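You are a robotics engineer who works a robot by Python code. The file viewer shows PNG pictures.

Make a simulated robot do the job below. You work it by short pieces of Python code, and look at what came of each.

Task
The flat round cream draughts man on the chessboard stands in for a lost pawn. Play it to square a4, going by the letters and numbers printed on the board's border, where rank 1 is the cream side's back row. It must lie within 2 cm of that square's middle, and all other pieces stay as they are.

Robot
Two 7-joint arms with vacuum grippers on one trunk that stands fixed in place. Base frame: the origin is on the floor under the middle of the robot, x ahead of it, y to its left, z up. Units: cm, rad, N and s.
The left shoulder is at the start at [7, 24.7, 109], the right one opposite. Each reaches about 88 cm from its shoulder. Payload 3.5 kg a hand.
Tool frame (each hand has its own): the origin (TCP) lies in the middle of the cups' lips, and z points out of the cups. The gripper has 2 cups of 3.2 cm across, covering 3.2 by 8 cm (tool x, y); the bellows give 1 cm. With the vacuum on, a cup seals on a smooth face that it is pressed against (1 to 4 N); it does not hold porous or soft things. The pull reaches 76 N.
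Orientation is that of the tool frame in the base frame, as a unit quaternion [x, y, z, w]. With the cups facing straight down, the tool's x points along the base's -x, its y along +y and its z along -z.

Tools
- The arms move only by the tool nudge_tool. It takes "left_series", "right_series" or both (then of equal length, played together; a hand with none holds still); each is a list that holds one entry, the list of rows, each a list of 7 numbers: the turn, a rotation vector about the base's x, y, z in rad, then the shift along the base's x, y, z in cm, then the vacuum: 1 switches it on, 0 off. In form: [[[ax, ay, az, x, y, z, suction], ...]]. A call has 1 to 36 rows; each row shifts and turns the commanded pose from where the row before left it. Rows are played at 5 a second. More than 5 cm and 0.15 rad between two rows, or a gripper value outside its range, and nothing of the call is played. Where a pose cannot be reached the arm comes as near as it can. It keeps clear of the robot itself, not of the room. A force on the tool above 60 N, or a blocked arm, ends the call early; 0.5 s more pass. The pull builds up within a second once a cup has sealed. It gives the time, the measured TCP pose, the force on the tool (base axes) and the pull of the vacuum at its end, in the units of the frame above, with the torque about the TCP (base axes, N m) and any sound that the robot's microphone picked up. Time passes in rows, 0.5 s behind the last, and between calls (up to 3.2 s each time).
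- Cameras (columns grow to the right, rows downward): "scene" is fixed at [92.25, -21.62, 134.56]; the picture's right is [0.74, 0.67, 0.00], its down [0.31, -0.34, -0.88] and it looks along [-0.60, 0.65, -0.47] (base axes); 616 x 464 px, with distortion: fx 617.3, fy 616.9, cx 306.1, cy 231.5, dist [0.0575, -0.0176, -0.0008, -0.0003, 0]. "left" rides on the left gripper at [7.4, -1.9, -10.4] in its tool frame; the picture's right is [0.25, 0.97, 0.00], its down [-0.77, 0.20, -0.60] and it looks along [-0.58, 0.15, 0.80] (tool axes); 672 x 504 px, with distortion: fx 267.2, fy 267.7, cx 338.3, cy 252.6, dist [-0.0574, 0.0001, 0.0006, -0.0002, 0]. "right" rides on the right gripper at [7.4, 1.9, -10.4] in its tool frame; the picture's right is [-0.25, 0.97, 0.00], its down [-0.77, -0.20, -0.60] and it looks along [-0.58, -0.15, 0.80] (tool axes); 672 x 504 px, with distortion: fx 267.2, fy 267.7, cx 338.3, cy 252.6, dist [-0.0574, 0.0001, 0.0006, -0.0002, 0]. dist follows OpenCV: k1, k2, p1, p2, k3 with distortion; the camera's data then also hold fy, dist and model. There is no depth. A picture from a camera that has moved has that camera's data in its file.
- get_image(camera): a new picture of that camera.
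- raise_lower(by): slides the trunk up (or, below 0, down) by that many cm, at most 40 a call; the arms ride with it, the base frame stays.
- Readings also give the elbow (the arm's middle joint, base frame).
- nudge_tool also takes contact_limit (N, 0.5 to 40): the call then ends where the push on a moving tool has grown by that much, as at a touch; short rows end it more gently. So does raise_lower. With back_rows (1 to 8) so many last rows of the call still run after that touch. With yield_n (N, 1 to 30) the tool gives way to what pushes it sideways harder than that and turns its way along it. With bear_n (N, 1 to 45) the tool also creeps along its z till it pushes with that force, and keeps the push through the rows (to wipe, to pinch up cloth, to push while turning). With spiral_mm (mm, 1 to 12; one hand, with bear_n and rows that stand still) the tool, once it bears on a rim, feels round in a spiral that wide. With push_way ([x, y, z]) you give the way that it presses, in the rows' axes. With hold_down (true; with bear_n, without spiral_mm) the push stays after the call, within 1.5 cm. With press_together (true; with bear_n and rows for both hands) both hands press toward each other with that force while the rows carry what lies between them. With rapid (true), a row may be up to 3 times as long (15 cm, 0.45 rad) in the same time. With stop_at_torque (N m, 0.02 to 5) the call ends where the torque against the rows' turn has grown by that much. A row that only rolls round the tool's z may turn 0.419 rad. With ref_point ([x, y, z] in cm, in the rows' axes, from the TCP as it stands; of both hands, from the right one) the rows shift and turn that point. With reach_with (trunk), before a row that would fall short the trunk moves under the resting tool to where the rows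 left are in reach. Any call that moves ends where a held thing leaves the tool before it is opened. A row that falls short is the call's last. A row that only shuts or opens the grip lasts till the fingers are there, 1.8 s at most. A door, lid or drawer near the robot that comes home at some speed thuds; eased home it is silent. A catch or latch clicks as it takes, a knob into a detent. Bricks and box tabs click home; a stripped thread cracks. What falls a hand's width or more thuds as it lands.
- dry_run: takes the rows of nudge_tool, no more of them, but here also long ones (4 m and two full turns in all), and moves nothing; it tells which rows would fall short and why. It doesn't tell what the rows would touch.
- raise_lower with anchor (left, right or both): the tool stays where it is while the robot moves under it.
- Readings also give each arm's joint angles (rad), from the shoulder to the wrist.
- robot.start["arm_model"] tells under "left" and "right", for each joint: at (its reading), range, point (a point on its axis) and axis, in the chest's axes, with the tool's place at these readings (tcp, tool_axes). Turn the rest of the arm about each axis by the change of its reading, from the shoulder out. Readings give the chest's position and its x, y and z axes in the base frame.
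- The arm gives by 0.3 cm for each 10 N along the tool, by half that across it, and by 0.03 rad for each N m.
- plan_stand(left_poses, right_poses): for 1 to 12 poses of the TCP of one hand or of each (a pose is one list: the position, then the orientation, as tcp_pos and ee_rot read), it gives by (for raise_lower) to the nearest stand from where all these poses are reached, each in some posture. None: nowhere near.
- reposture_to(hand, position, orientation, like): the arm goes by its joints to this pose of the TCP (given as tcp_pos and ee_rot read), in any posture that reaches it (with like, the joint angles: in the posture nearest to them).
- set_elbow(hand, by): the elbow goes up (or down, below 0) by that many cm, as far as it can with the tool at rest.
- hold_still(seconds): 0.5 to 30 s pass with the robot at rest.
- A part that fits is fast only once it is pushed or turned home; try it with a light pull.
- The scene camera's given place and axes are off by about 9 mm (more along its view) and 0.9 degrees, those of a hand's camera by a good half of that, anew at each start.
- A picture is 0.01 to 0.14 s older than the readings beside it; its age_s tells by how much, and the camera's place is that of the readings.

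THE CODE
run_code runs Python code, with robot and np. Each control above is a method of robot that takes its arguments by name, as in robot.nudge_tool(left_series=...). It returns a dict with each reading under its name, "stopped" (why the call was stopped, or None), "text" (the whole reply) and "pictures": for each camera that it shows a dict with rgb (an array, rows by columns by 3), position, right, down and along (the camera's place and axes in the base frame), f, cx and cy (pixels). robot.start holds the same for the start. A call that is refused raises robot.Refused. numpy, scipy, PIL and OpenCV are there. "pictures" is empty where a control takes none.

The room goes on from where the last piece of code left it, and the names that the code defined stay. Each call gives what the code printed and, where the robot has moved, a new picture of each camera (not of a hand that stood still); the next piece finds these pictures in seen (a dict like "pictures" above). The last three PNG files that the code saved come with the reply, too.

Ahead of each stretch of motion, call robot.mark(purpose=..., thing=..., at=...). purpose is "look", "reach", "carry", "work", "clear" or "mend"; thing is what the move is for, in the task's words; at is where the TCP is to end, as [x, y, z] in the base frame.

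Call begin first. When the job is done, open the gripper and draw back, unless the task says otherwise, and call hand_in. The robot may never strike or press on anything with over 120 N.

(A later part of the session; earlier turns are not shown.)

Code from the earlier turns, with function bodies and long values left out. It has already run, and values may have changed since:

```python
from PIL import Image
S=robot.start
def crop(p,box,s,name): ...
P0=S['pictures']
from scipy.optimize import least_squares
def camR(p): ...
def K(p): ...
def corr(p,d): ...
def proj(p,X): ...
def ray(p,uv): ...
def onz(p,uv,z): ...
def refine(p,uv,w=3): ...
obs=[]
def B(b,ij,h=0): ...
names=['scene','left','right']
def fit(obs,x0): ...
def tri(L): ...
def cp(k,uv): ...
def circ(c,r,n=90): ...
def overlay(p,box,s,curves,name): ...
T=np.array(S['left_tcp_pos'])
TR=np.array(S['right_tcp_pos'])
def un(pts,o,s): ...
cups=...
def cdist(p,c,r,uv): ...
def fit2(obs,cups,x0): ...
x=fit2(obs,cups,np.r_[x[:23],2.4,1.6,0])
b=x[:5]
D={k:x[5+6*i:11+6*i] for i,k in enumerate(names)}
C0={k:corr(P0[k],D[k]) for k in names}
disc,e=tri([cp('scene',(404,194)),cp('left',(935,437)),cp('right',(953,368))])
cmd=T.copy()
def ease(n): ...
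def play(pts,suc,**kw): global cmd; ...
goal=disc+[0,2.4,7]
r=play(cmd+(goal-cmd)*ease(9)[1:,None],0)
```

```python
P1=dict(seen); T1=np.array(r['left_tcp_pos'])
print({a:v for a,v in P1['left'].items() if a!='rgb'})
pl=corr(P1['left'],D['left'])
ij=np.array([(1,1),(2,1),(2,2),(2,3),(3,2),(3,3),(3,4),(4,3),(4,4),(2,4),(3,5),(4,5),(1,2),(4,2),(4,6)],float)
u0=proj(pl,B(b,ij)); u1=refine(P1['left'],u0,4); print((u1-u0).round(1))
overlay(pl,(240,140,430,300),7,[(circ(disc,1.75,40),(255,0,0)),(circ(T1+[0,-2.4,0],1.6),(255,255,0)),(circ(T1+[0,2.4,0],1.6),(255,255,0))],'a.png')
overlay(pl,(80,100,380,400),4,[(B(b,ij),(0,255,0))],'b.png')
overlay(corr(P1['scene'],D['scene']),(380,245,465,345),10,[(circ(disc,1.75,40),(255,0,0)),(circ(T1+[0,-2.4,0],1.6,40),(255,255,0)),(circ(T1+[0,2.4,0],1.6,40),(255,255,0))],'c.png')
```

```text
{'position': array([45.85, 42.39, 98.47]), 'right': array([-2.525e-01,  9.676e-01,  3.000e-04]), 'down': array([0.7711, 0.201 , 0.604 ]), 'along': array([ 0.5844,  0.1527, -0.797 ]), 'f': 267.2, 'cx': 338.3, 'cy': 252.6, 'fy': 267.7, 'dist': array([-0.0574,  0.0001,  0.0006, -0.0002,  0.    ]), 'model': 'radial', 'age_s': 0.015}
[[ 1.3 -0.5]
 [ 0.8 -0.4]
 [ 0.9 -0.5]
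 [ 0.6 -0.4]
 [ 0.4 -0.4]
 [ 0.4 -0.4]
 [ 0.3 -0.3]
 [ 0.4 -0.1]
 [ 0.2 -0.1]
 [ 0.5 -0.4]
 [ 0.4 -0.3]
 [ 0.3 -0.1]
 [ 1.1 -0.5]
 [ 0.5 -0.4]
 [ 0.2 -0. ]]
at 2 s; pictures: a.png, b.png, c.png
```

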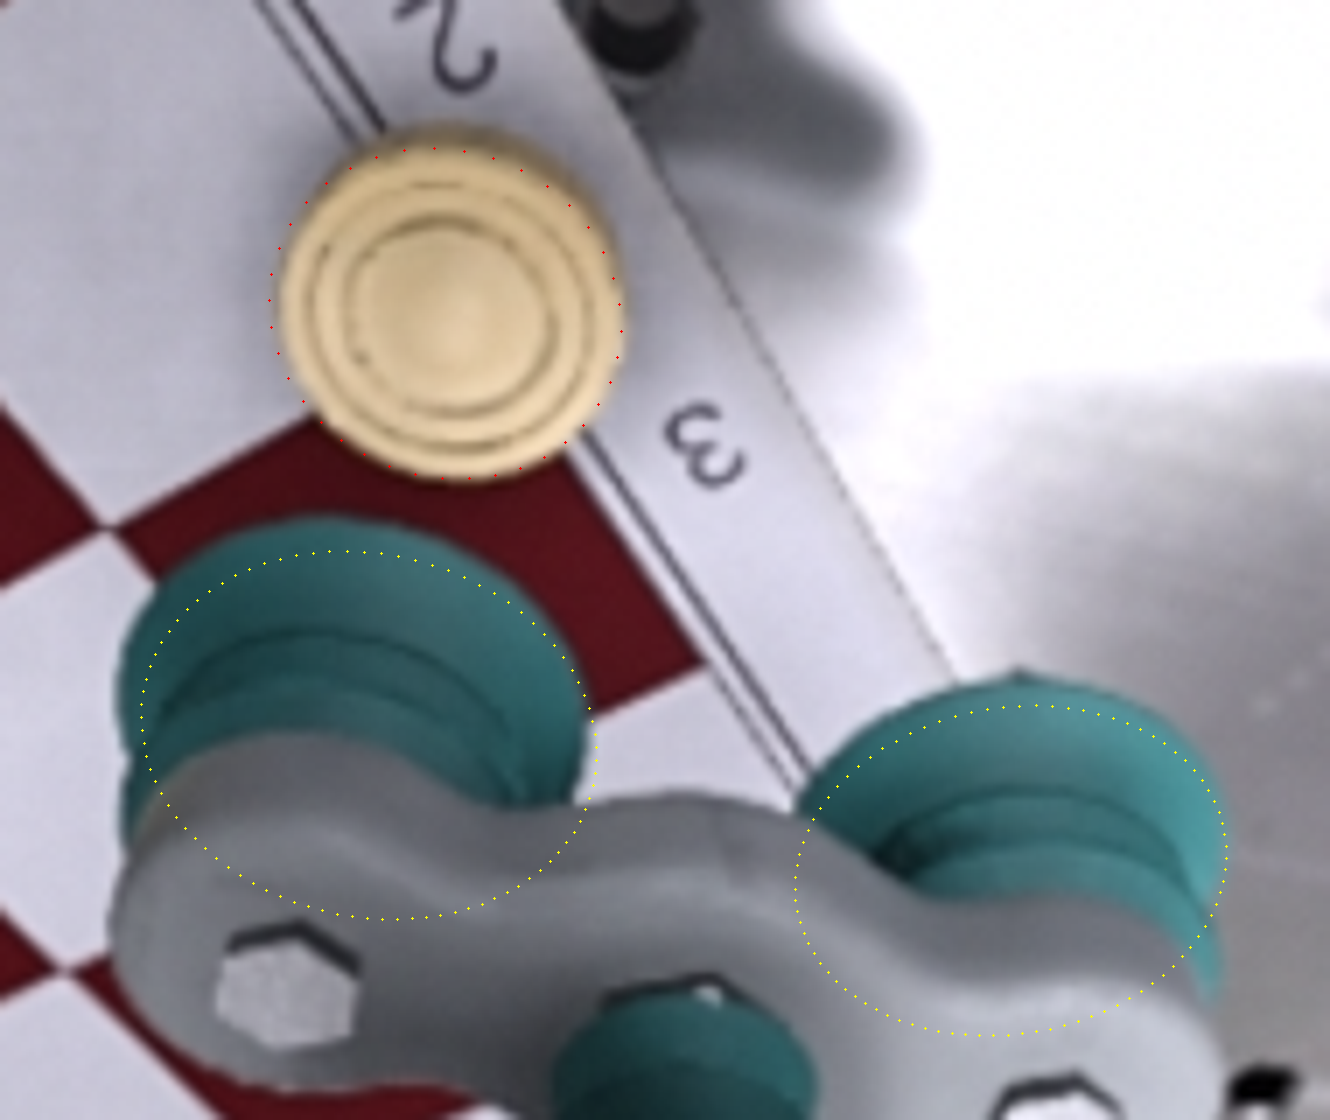

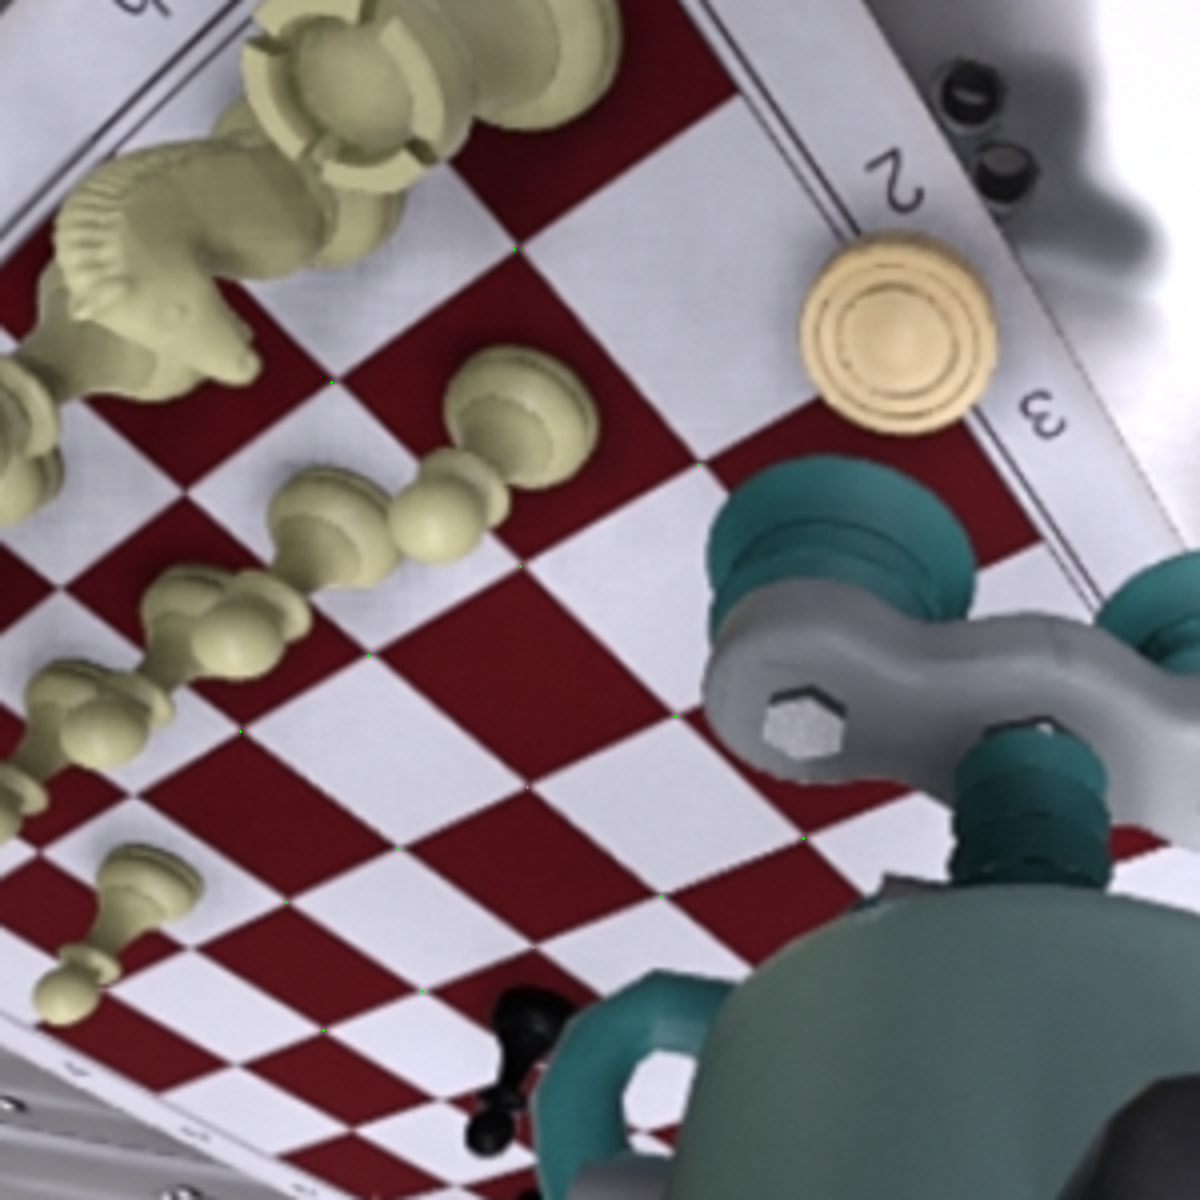

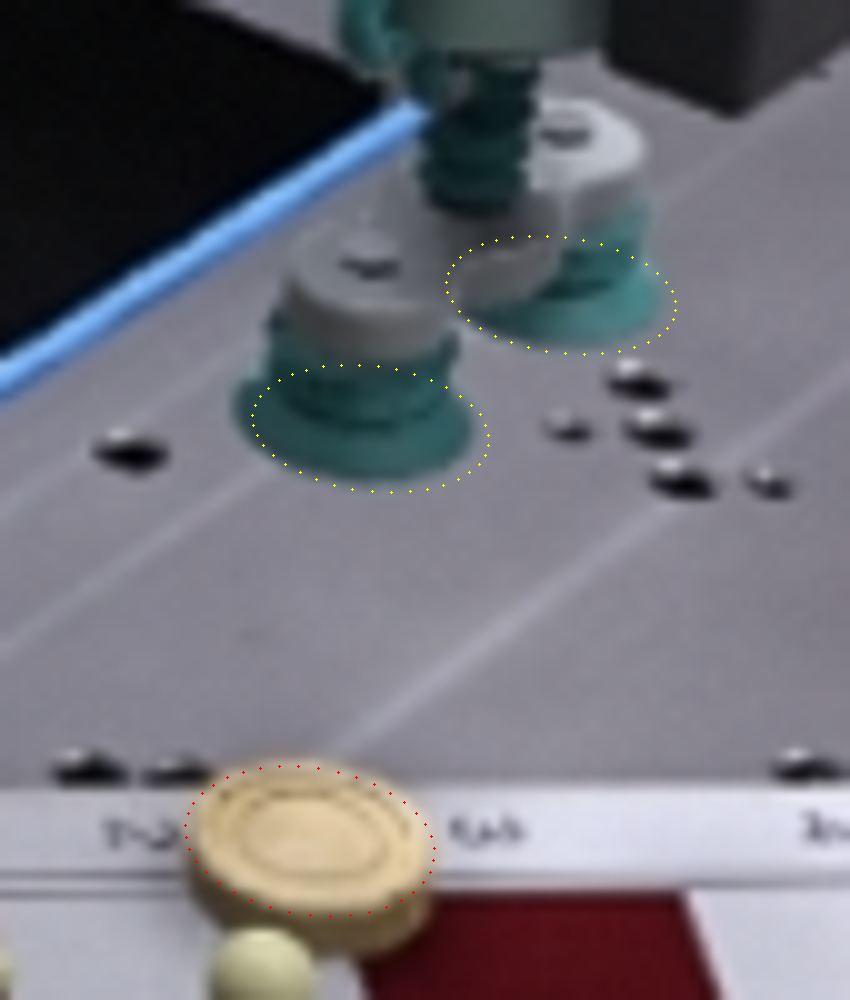

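```python
def pnp(p,ij,uv):
    f=least_squares(lambda d:(proj(corr(p,d),B(b,ij))-uv).ravel(),np.zeros(6)); print('pnp',f.x.round(3),np.sqrt(np.mean(f.fun**2)).round(2)); return corr(p,f.x)
pl1=pnp(pl,ij,u1); ps=corr(P1['scene'],D['scene'])
sc_m=un([(234,410),(255,450),(310,476),(375,484),(440,470),(474,428)],(380,245),10)
sc_p=un([(470,327),(520,344),(580,348),(635,333),(661,298)],(380,245),10)
def rc(t): return np.r_[cdist(pl1,t+[0,-x[23],0],x[24],cups[6][4]),cdist(pl1,t+[0,x[23],0],x[24],cups[7][4]),cdist(ps,t+[0,-x[23],0],x[24],sc_m),cdist(ps,t+[0,x[23],0],x[24],sc_p)]
f=least_squares(rc,T1); tcp_v=f.x; print('tcp',tcp_v,f.fun.round(1))
ring=un([(311,305),(326,248),(375,198),(435,184),(510,197),(570,250),(591,325),(565,400),(520,437),(465,449),(390,432),(330,375)],(240,140),7)
edge=un([(277,305),(290,370),(320,420),(380,468),(460,485),(530,469),(585,425),(618,370),(627,320)],(240,140),7)
for nm,uv in(('ring',ring),('edge',edge)):
    f=least_squares(lambda c:cdist(pl1,[c[0],c[1],disc[2]-(.1 if nm=='edge' else 0)],c[2],uv),[*disc[:2],1.5]); print(nm,f.x.round(3),f.fun.round(1))
```

```text
pnp [-0.068  0.116 -0.061 -0.004 -0.001  0.001] 0.07
tcp [53.44650814 44.30521582 88.27106058] [-0.3  0.2  0.  -0.3 -0.3  0.1  0.3  0.   0.   0.7  0.2 -0.1 -0.1 -0.
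  0.   0.1  0.1 -0.2 -0.   0.1  0.2 -0.1 -0.3 -0.3 -0.2  0.   0.1]
ring [53.515 41.839  1.412] [ 0.1  0.1 -0.1  0.2 -0.2 -0.1  0.2  0.2 -0.1 -0.1 -0.1  0. ]
edge [53.639 41.836  1.753] [ 0.1  0.2 -0.  -0.5 -0.2  0.1  0.6  0.1 -0.5]
at 2 s; pictures: none, as the robot has not moved
```

```python
off=tcp_v-cmd
g=np.array([53.53,41.84+2.41,81.2])-off
robot.mark(purpose='reach',thing='cream draughts man',at=(g-[0,0,.3]).round(2).tolist())
hs=[5.5,4,2.5,1.5,1,.6,.3,.1,-.1,-.3,-.45]
pts=np.array([g+[0,0,h] for h in hs])
r=play(pts,[0,0,0,0,0,1,1,1,1,1,1],contact_limit=4)
print(r['text'])
```

```text
{'stopped': "stopped in row 10 (left hand): the force on the tool changed by as much as was asked; the commanded pose now lies on the row's line, as far along as the tool got", 'clock': 6.2, 'left_tcp_pos': [53.59, 44.27, 81.21], 'left_ee_rot': [0.0, 1.0, -0.022, 0.001], 'left_wrist_force': [0.0, 0.1, -0.3], 'left_wrist_torque': [-0.9, -0.02, 0.01], 'left_pull': 38.1, 'left_joint angles': [2.047, 0.037, -0.731, 1.599, -0.752, -0.454, -0.04], 'left_elbow': [39.55, 28.07, 123.42]}
clock: 6.2
left_tcp_pos: [53.59, 44.27, 81.21]
left_ee_rot: [0.0, 1.0, -0.022, 0.001]
left_wrist_force: [0.0, 0.1, -0.3]
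left_wrist_torque: [-0.9, -0.02, 0.01]
left_pull: 38.1
left_joint angles: [2.047, 0.037, -0.731, 1.599, -0.752, -0.454, -0.04]
left_elbow: [39.55, 28.07, 123.42]
right_tcp_pos: [45.63, 3.19, 107.11]
right_ee_rot: [0.0, 1.0, 0.0, 0.0]
right_wrist_force: [-0.2, 0.1, -0.6]
right_wrist_torque: [-0.01, 0.01, -0.02]
right_pull: 0.1
right_joint angles: [2.587, -0.073, 0.969, 1.634, 0.78, -0.969, 0.223]
right_elbow: [27.33, -19.77, 138.22]
left joints allow a turn about the tool's z of: [3.142, -3.84]
trunk travel left (down, up): [-58.6, 25.4]
chest position: [-0.09, -0.02, 109.02]
chest axes: [[1.0, 0.0, 0.0001], [0.0, 1.0, 0.0001], [-0.0001, -0.0001, 1.0]]
stopped in row 10 (left hand): the force on the tool changed by as much as was asked; the commanded pose now lies on the row's line, as far along as the tool got
at 6 s; pictures: scene, left
```

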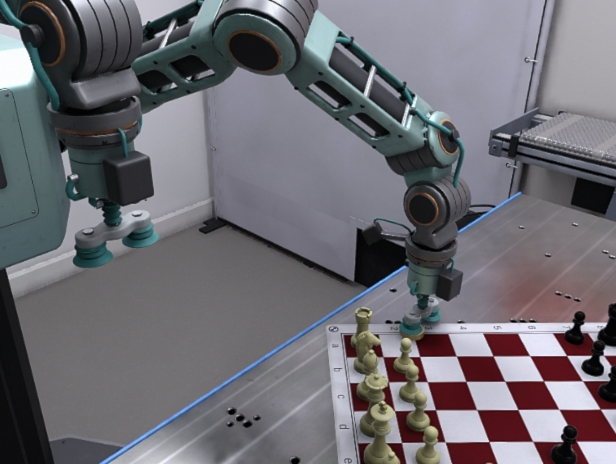

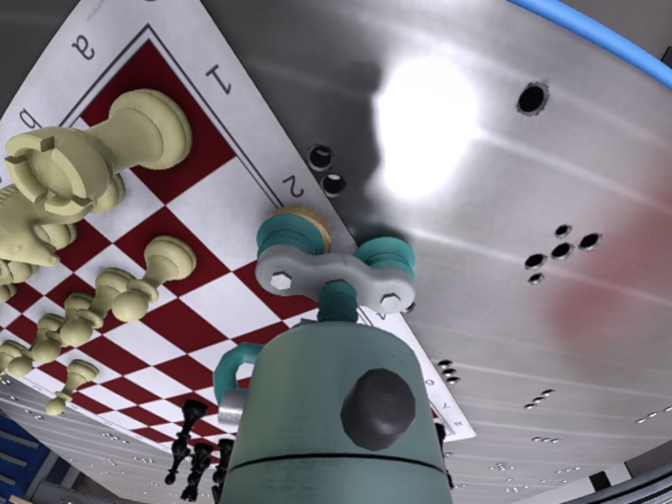

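```python
P2=dict(seen)
overlay(corr(P2['scene'],D['scene']),(380,280,465,355),12,[(circ(disc,1.75,40),(255,0,0))],'a.png')
overlay(corr(P2['left'],D['left']),(240,170,430,320),7,[(circ(disc,1.75,40),(255,0,0))],'b.png')
```

```text
at 6 s; pictures: a.png, b.png
```

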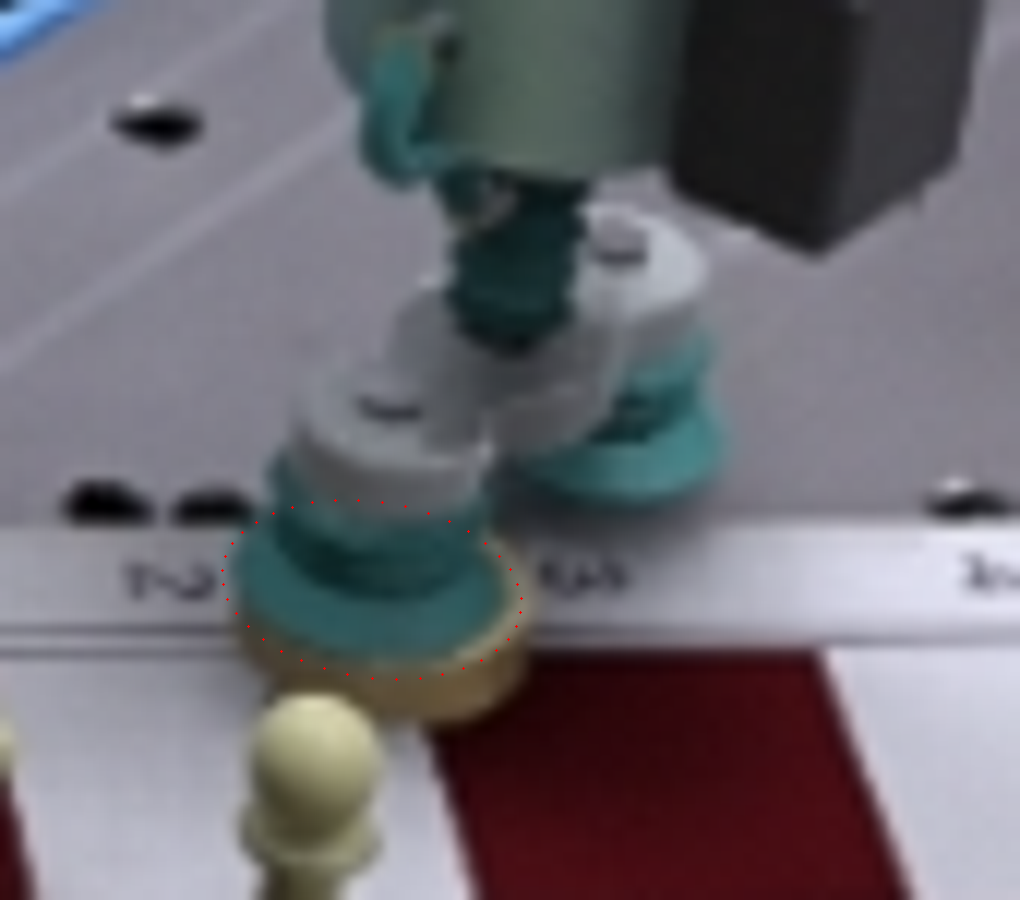

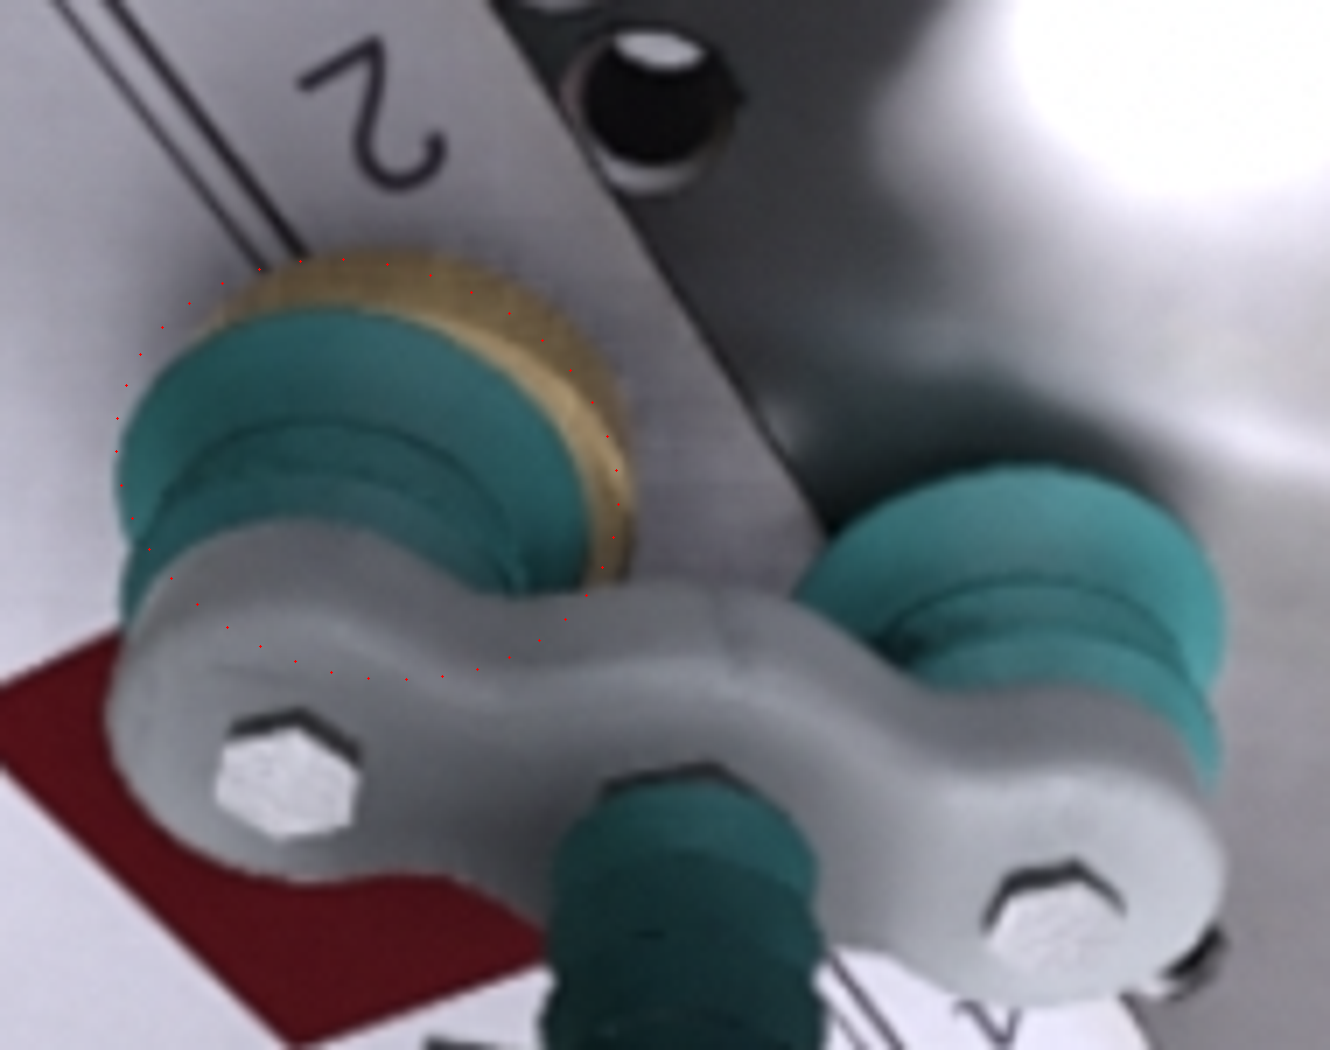

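```python
cmd=g+[0,0,-.1]
a4=B(b,[3.5,.5])[0]; sh=np.r_[a4[:2]-[53.6,41.93],0]
robot.mark(purpose='carry',thing='cream draughts man',at=(g+sh).round(2).tolist())
prof=[(0,.5),(.03,1.6),(.15,2.6),(.38,3.1),(.64,3.1),(.86,2.7),(.97,2.0),(1,1.3)]
r=play(np.array([g+sh*s+[0,0,h] for s,h in prof]),1)
p=r['pictures']
overlay(corr(p['scene'],D['scene']),(400,270,520,370),10,[(circ(a4,1.75,40),(0,255,0)),(circ(a4+[0,0,1.3],1.75,40),(255,0,0))],'a.png')
```

```text
{'stopped': None, 'clock': 8.3, 'left_tcp_pos': [60.92, 47.88, 82.54], 'left_ee_rot': [0.001, 1.0, -0.002, 0.0], 'left_wrist_force': [0.0, -0.5, 0.0], 'left_wrist_torque': [-0.92, 0.02, 0.03], 'left_pull': 38.1, 'left_joint angles': [1.972, 0.171, -0.656, 1.203, -0.726, -0.689, 0.079], 'left_elbow': [40.09, 32.51, 120.61]}
Traceback (most recent call last):
  File "code11", line 8, in <module>
    overlay(corr(p['scene'],D['scene']),(400,270,520,370),10,[(circ(a4,1.75,40),(0,255,0)),(circ(a4+[0,0,1.3],1.75,40),(255,0,0))],'a.png')
                 ~^^^^^^^^^
KeyError: 'scene'
at 8 s; pictures: scene, left
```

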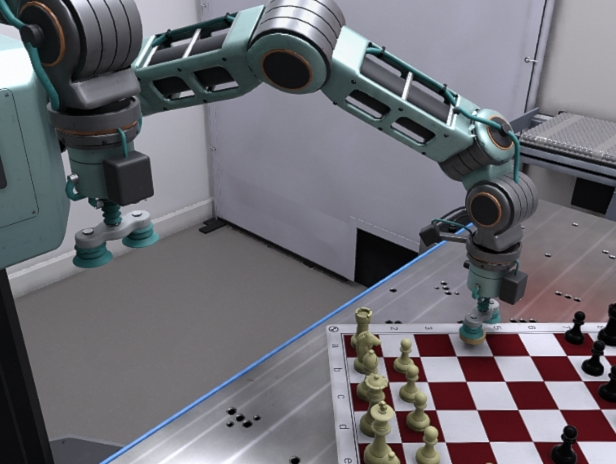

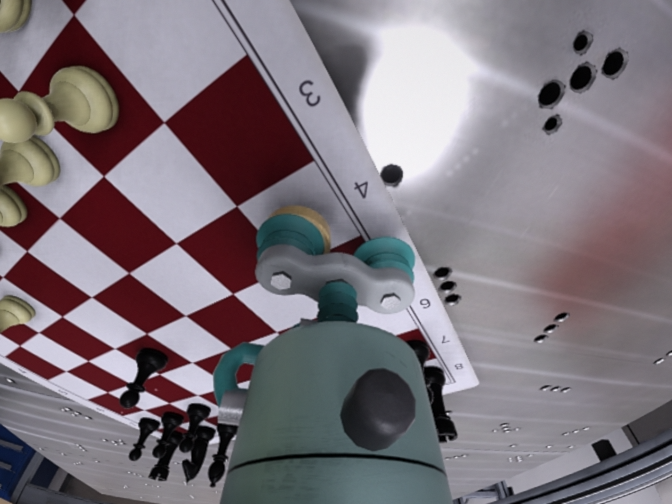

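```python
overlay(corr(seen['scene'],D['scene']),(400,270,520,370),10,[(circ(a4,1.75,40),(0,255,0)),(circ(a4+[0,0,1.3],1.75,40),(255,0,0))],'a.png')
robot.mark(purpose='carry',thing='cream draughts man',at=(g+sh).round(2).tolist())
r=play(np.array([g+sh+[0,0,h] for h in (.85,.5,.25,.1,-.05,-.2,-.35)]),1,contact_limit=3)
```

```text
{'stopped': "stopped in row 7 (left hand): the force on the tool changed by as much as was asked; the commanded pose now lies on the row's line, as far along as the tool got", 'clock': 10.4, 'left_tcp_pos': [60.66, 47.81, 81.26], 'left_ee_rot': [0.0, 1.0, -0.002, 0.0], 'left_wrist_force': [-0.1, -0.3, -0.4], 'left_wrist_torque': [-0.91, 0.01, 0.0], 'left_pull': 38.2, 'left_joint angles': [1.948, 0.171, -0.649, 1.203, -0.716, -0.667, 0.073], 'left_elbow': [40.31, 32.67, 119.56]}
at 10 s; pictures: scene, left, a.png
```

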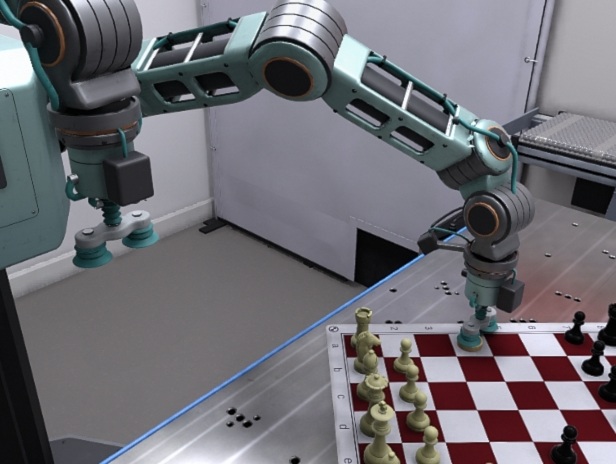

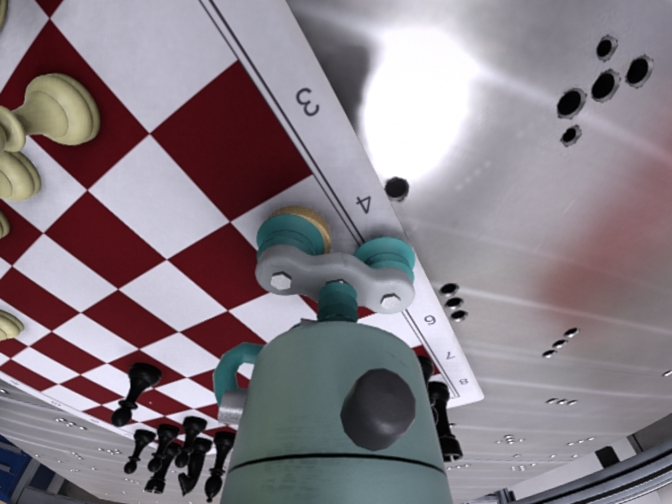

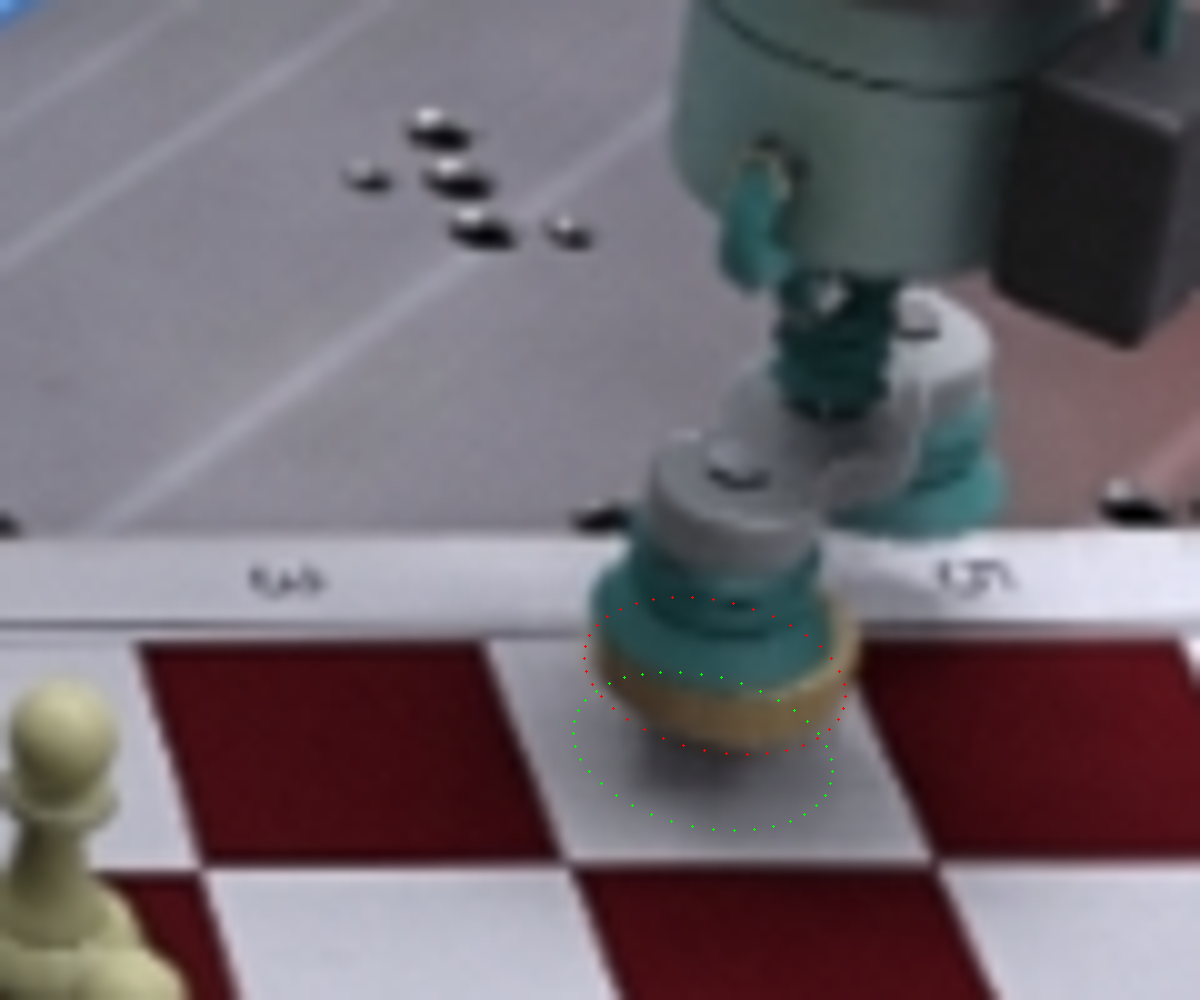

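```python
cmd=g+sh
end=cmd+[-4,2,16]
robot.mark(purpose='clear',thing='cream draughts man',at=end.round(2).tolist())
r=play(np.array([cmd]*2),0)
if r['left_pull']<1.5:
    c=cmd.copy()
    r=play(c+np.array([(0,0,.4),(0,0,1.5),(0,0,3.5),(-.5,.25,6.5),(-1.5,.75,10),(-2.8,1.4,13),(-3.7,1.85,15.2),(-4,2,16)]),0)
```

```text
{'stopped': None, 'clock': 11.1, 'left_tcp_pos': [60.81, 47.8, 81.1], 'left_ee_rot': [0.001, 1.0, -0.003, 0.0], 'left_wrist_force': [-0.2, 0.4, 1.5], 'left_mean force': [-0.25, -0.09, -0.03], 'left_wrist_torque': [-0.02, -0.02, 0.01], 'left_pull': 0.0, 'left_joint angles': [1.946, 0.175, -0.646, 1.196, -0.716, -0.672, 0.075], 'left_elbow': [40.13, 32.47, 119.45]}
{'stopped': None, 'clock': 13.3, 'left_tcp_pos': [56.78, 49.76, 97.07], 'left_ee_rot': [0.001, 1.0, -0.002, 0.001], 'left_wrist_force': [-0.2, -1.0, 0.5], 'left_wrist_torque': [0.04, 0.03, 0.0], 'left_pull': 0.1, 'left_joint angles': [2.288, 0.138, -0.778, 1.361, -0.805, -0.866, 0.017], 'left_elbow': [34.89, 31.78, 130.44]}
at 13 s; pictures: scene, left
```

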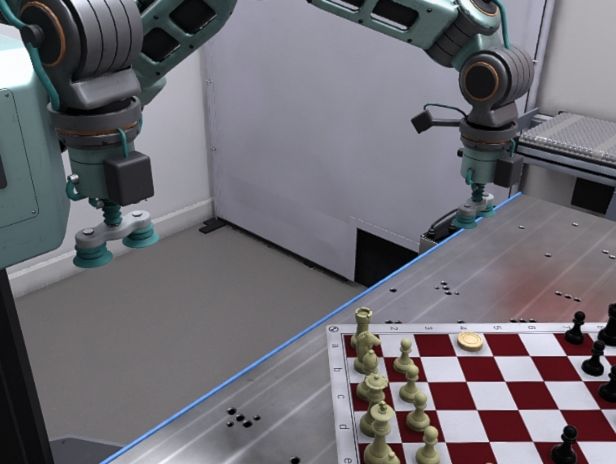

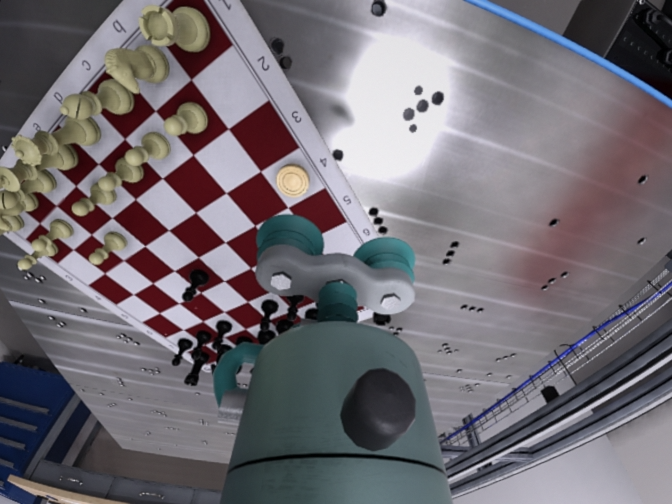

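```python
ps=corr(seen['scene'],D['scene']); pl=corr(seen['left'],D['left'])
print('scene',(onz(ps,[469.8,339.2],81.2)[0]-a4).round(2),'left',(onz(pl,[292.3,181],81.2)[0]-a4).round(2))
overlay(ps,(310,280,616,464),4,[(circ(a4+[0,0,.87],1.75,30),(0,255,0))],'a.png')
pr=robot.get_image(camera='right')['pictures']['right']
Image.fromarray(np.hstack([P0['right']['rgb'][30:370,380:],pr['rgb'][30:370,380:]])).resize((1460,850),Image.BICUBIC).save('b.png')
overlay(pl,(240,130,350,230),9,[(circ(a4+[0,0,.87],1.75,40),(0,255,0))],'c.png')
```

```text
scene [-0.11 -0.    0.86] left [-0.14  0.13  0.86]
at 13 s; pictures: a.png, b.png, c.png
```

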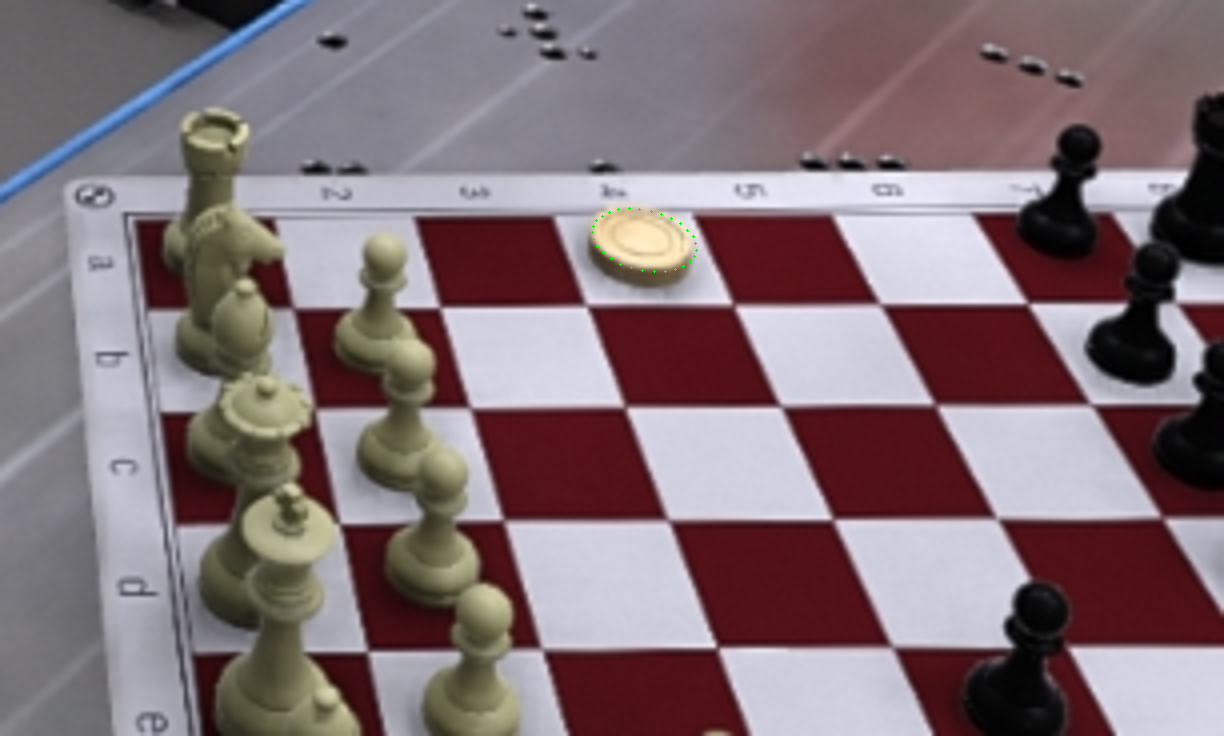

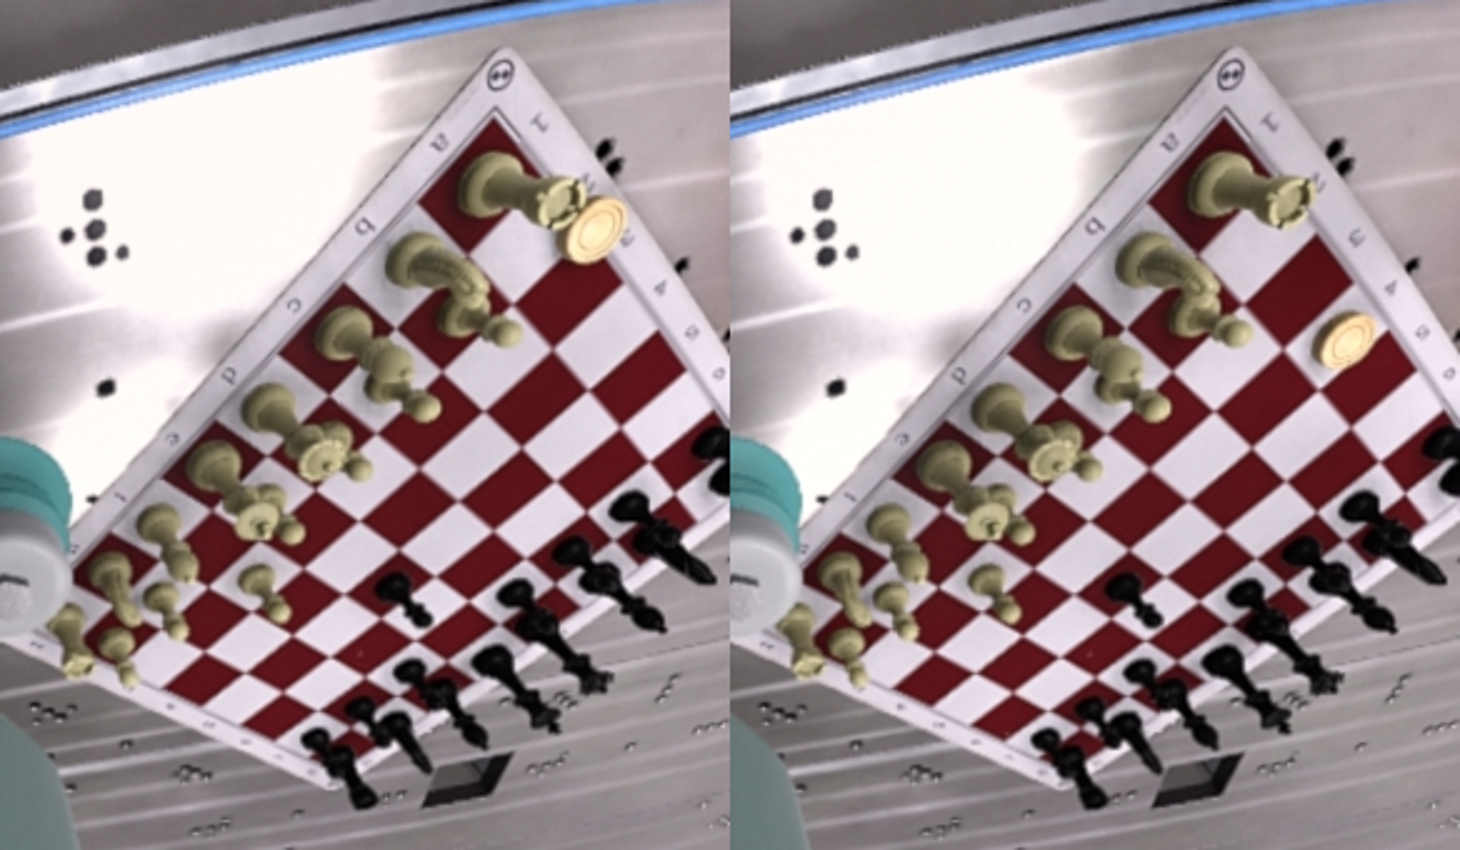

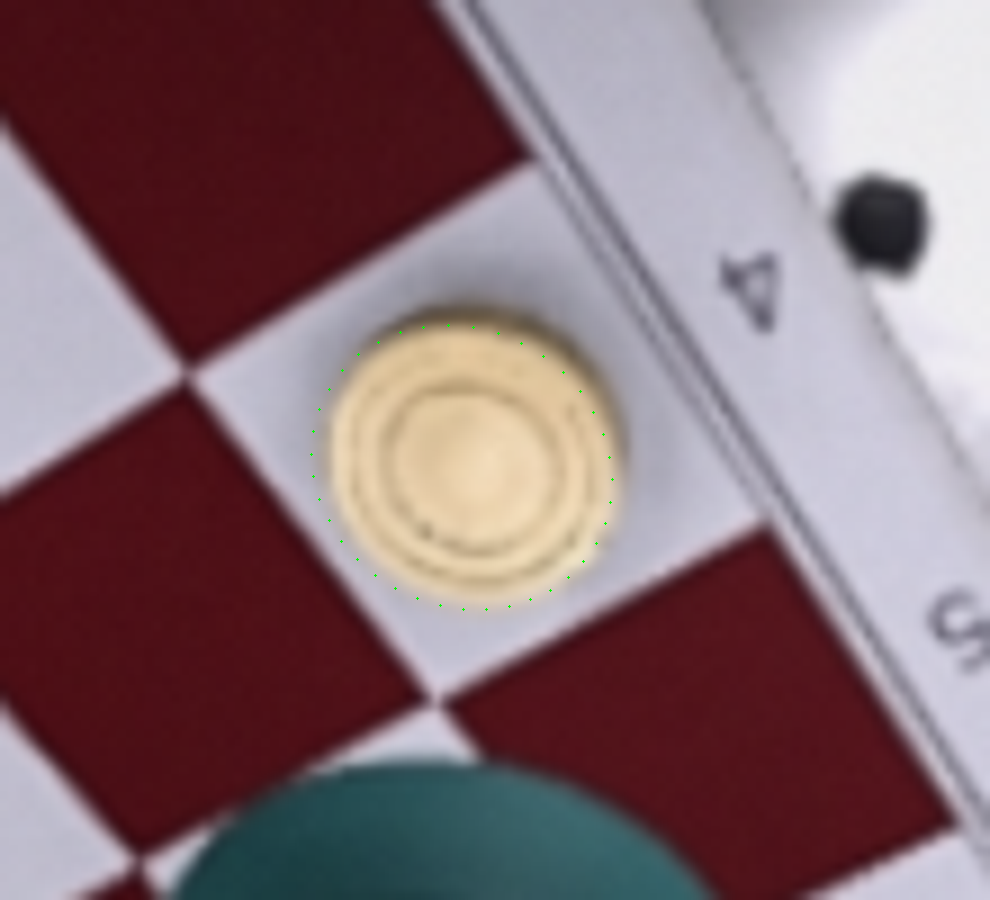

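Request:
hand_in()

```text
Handed in.
```

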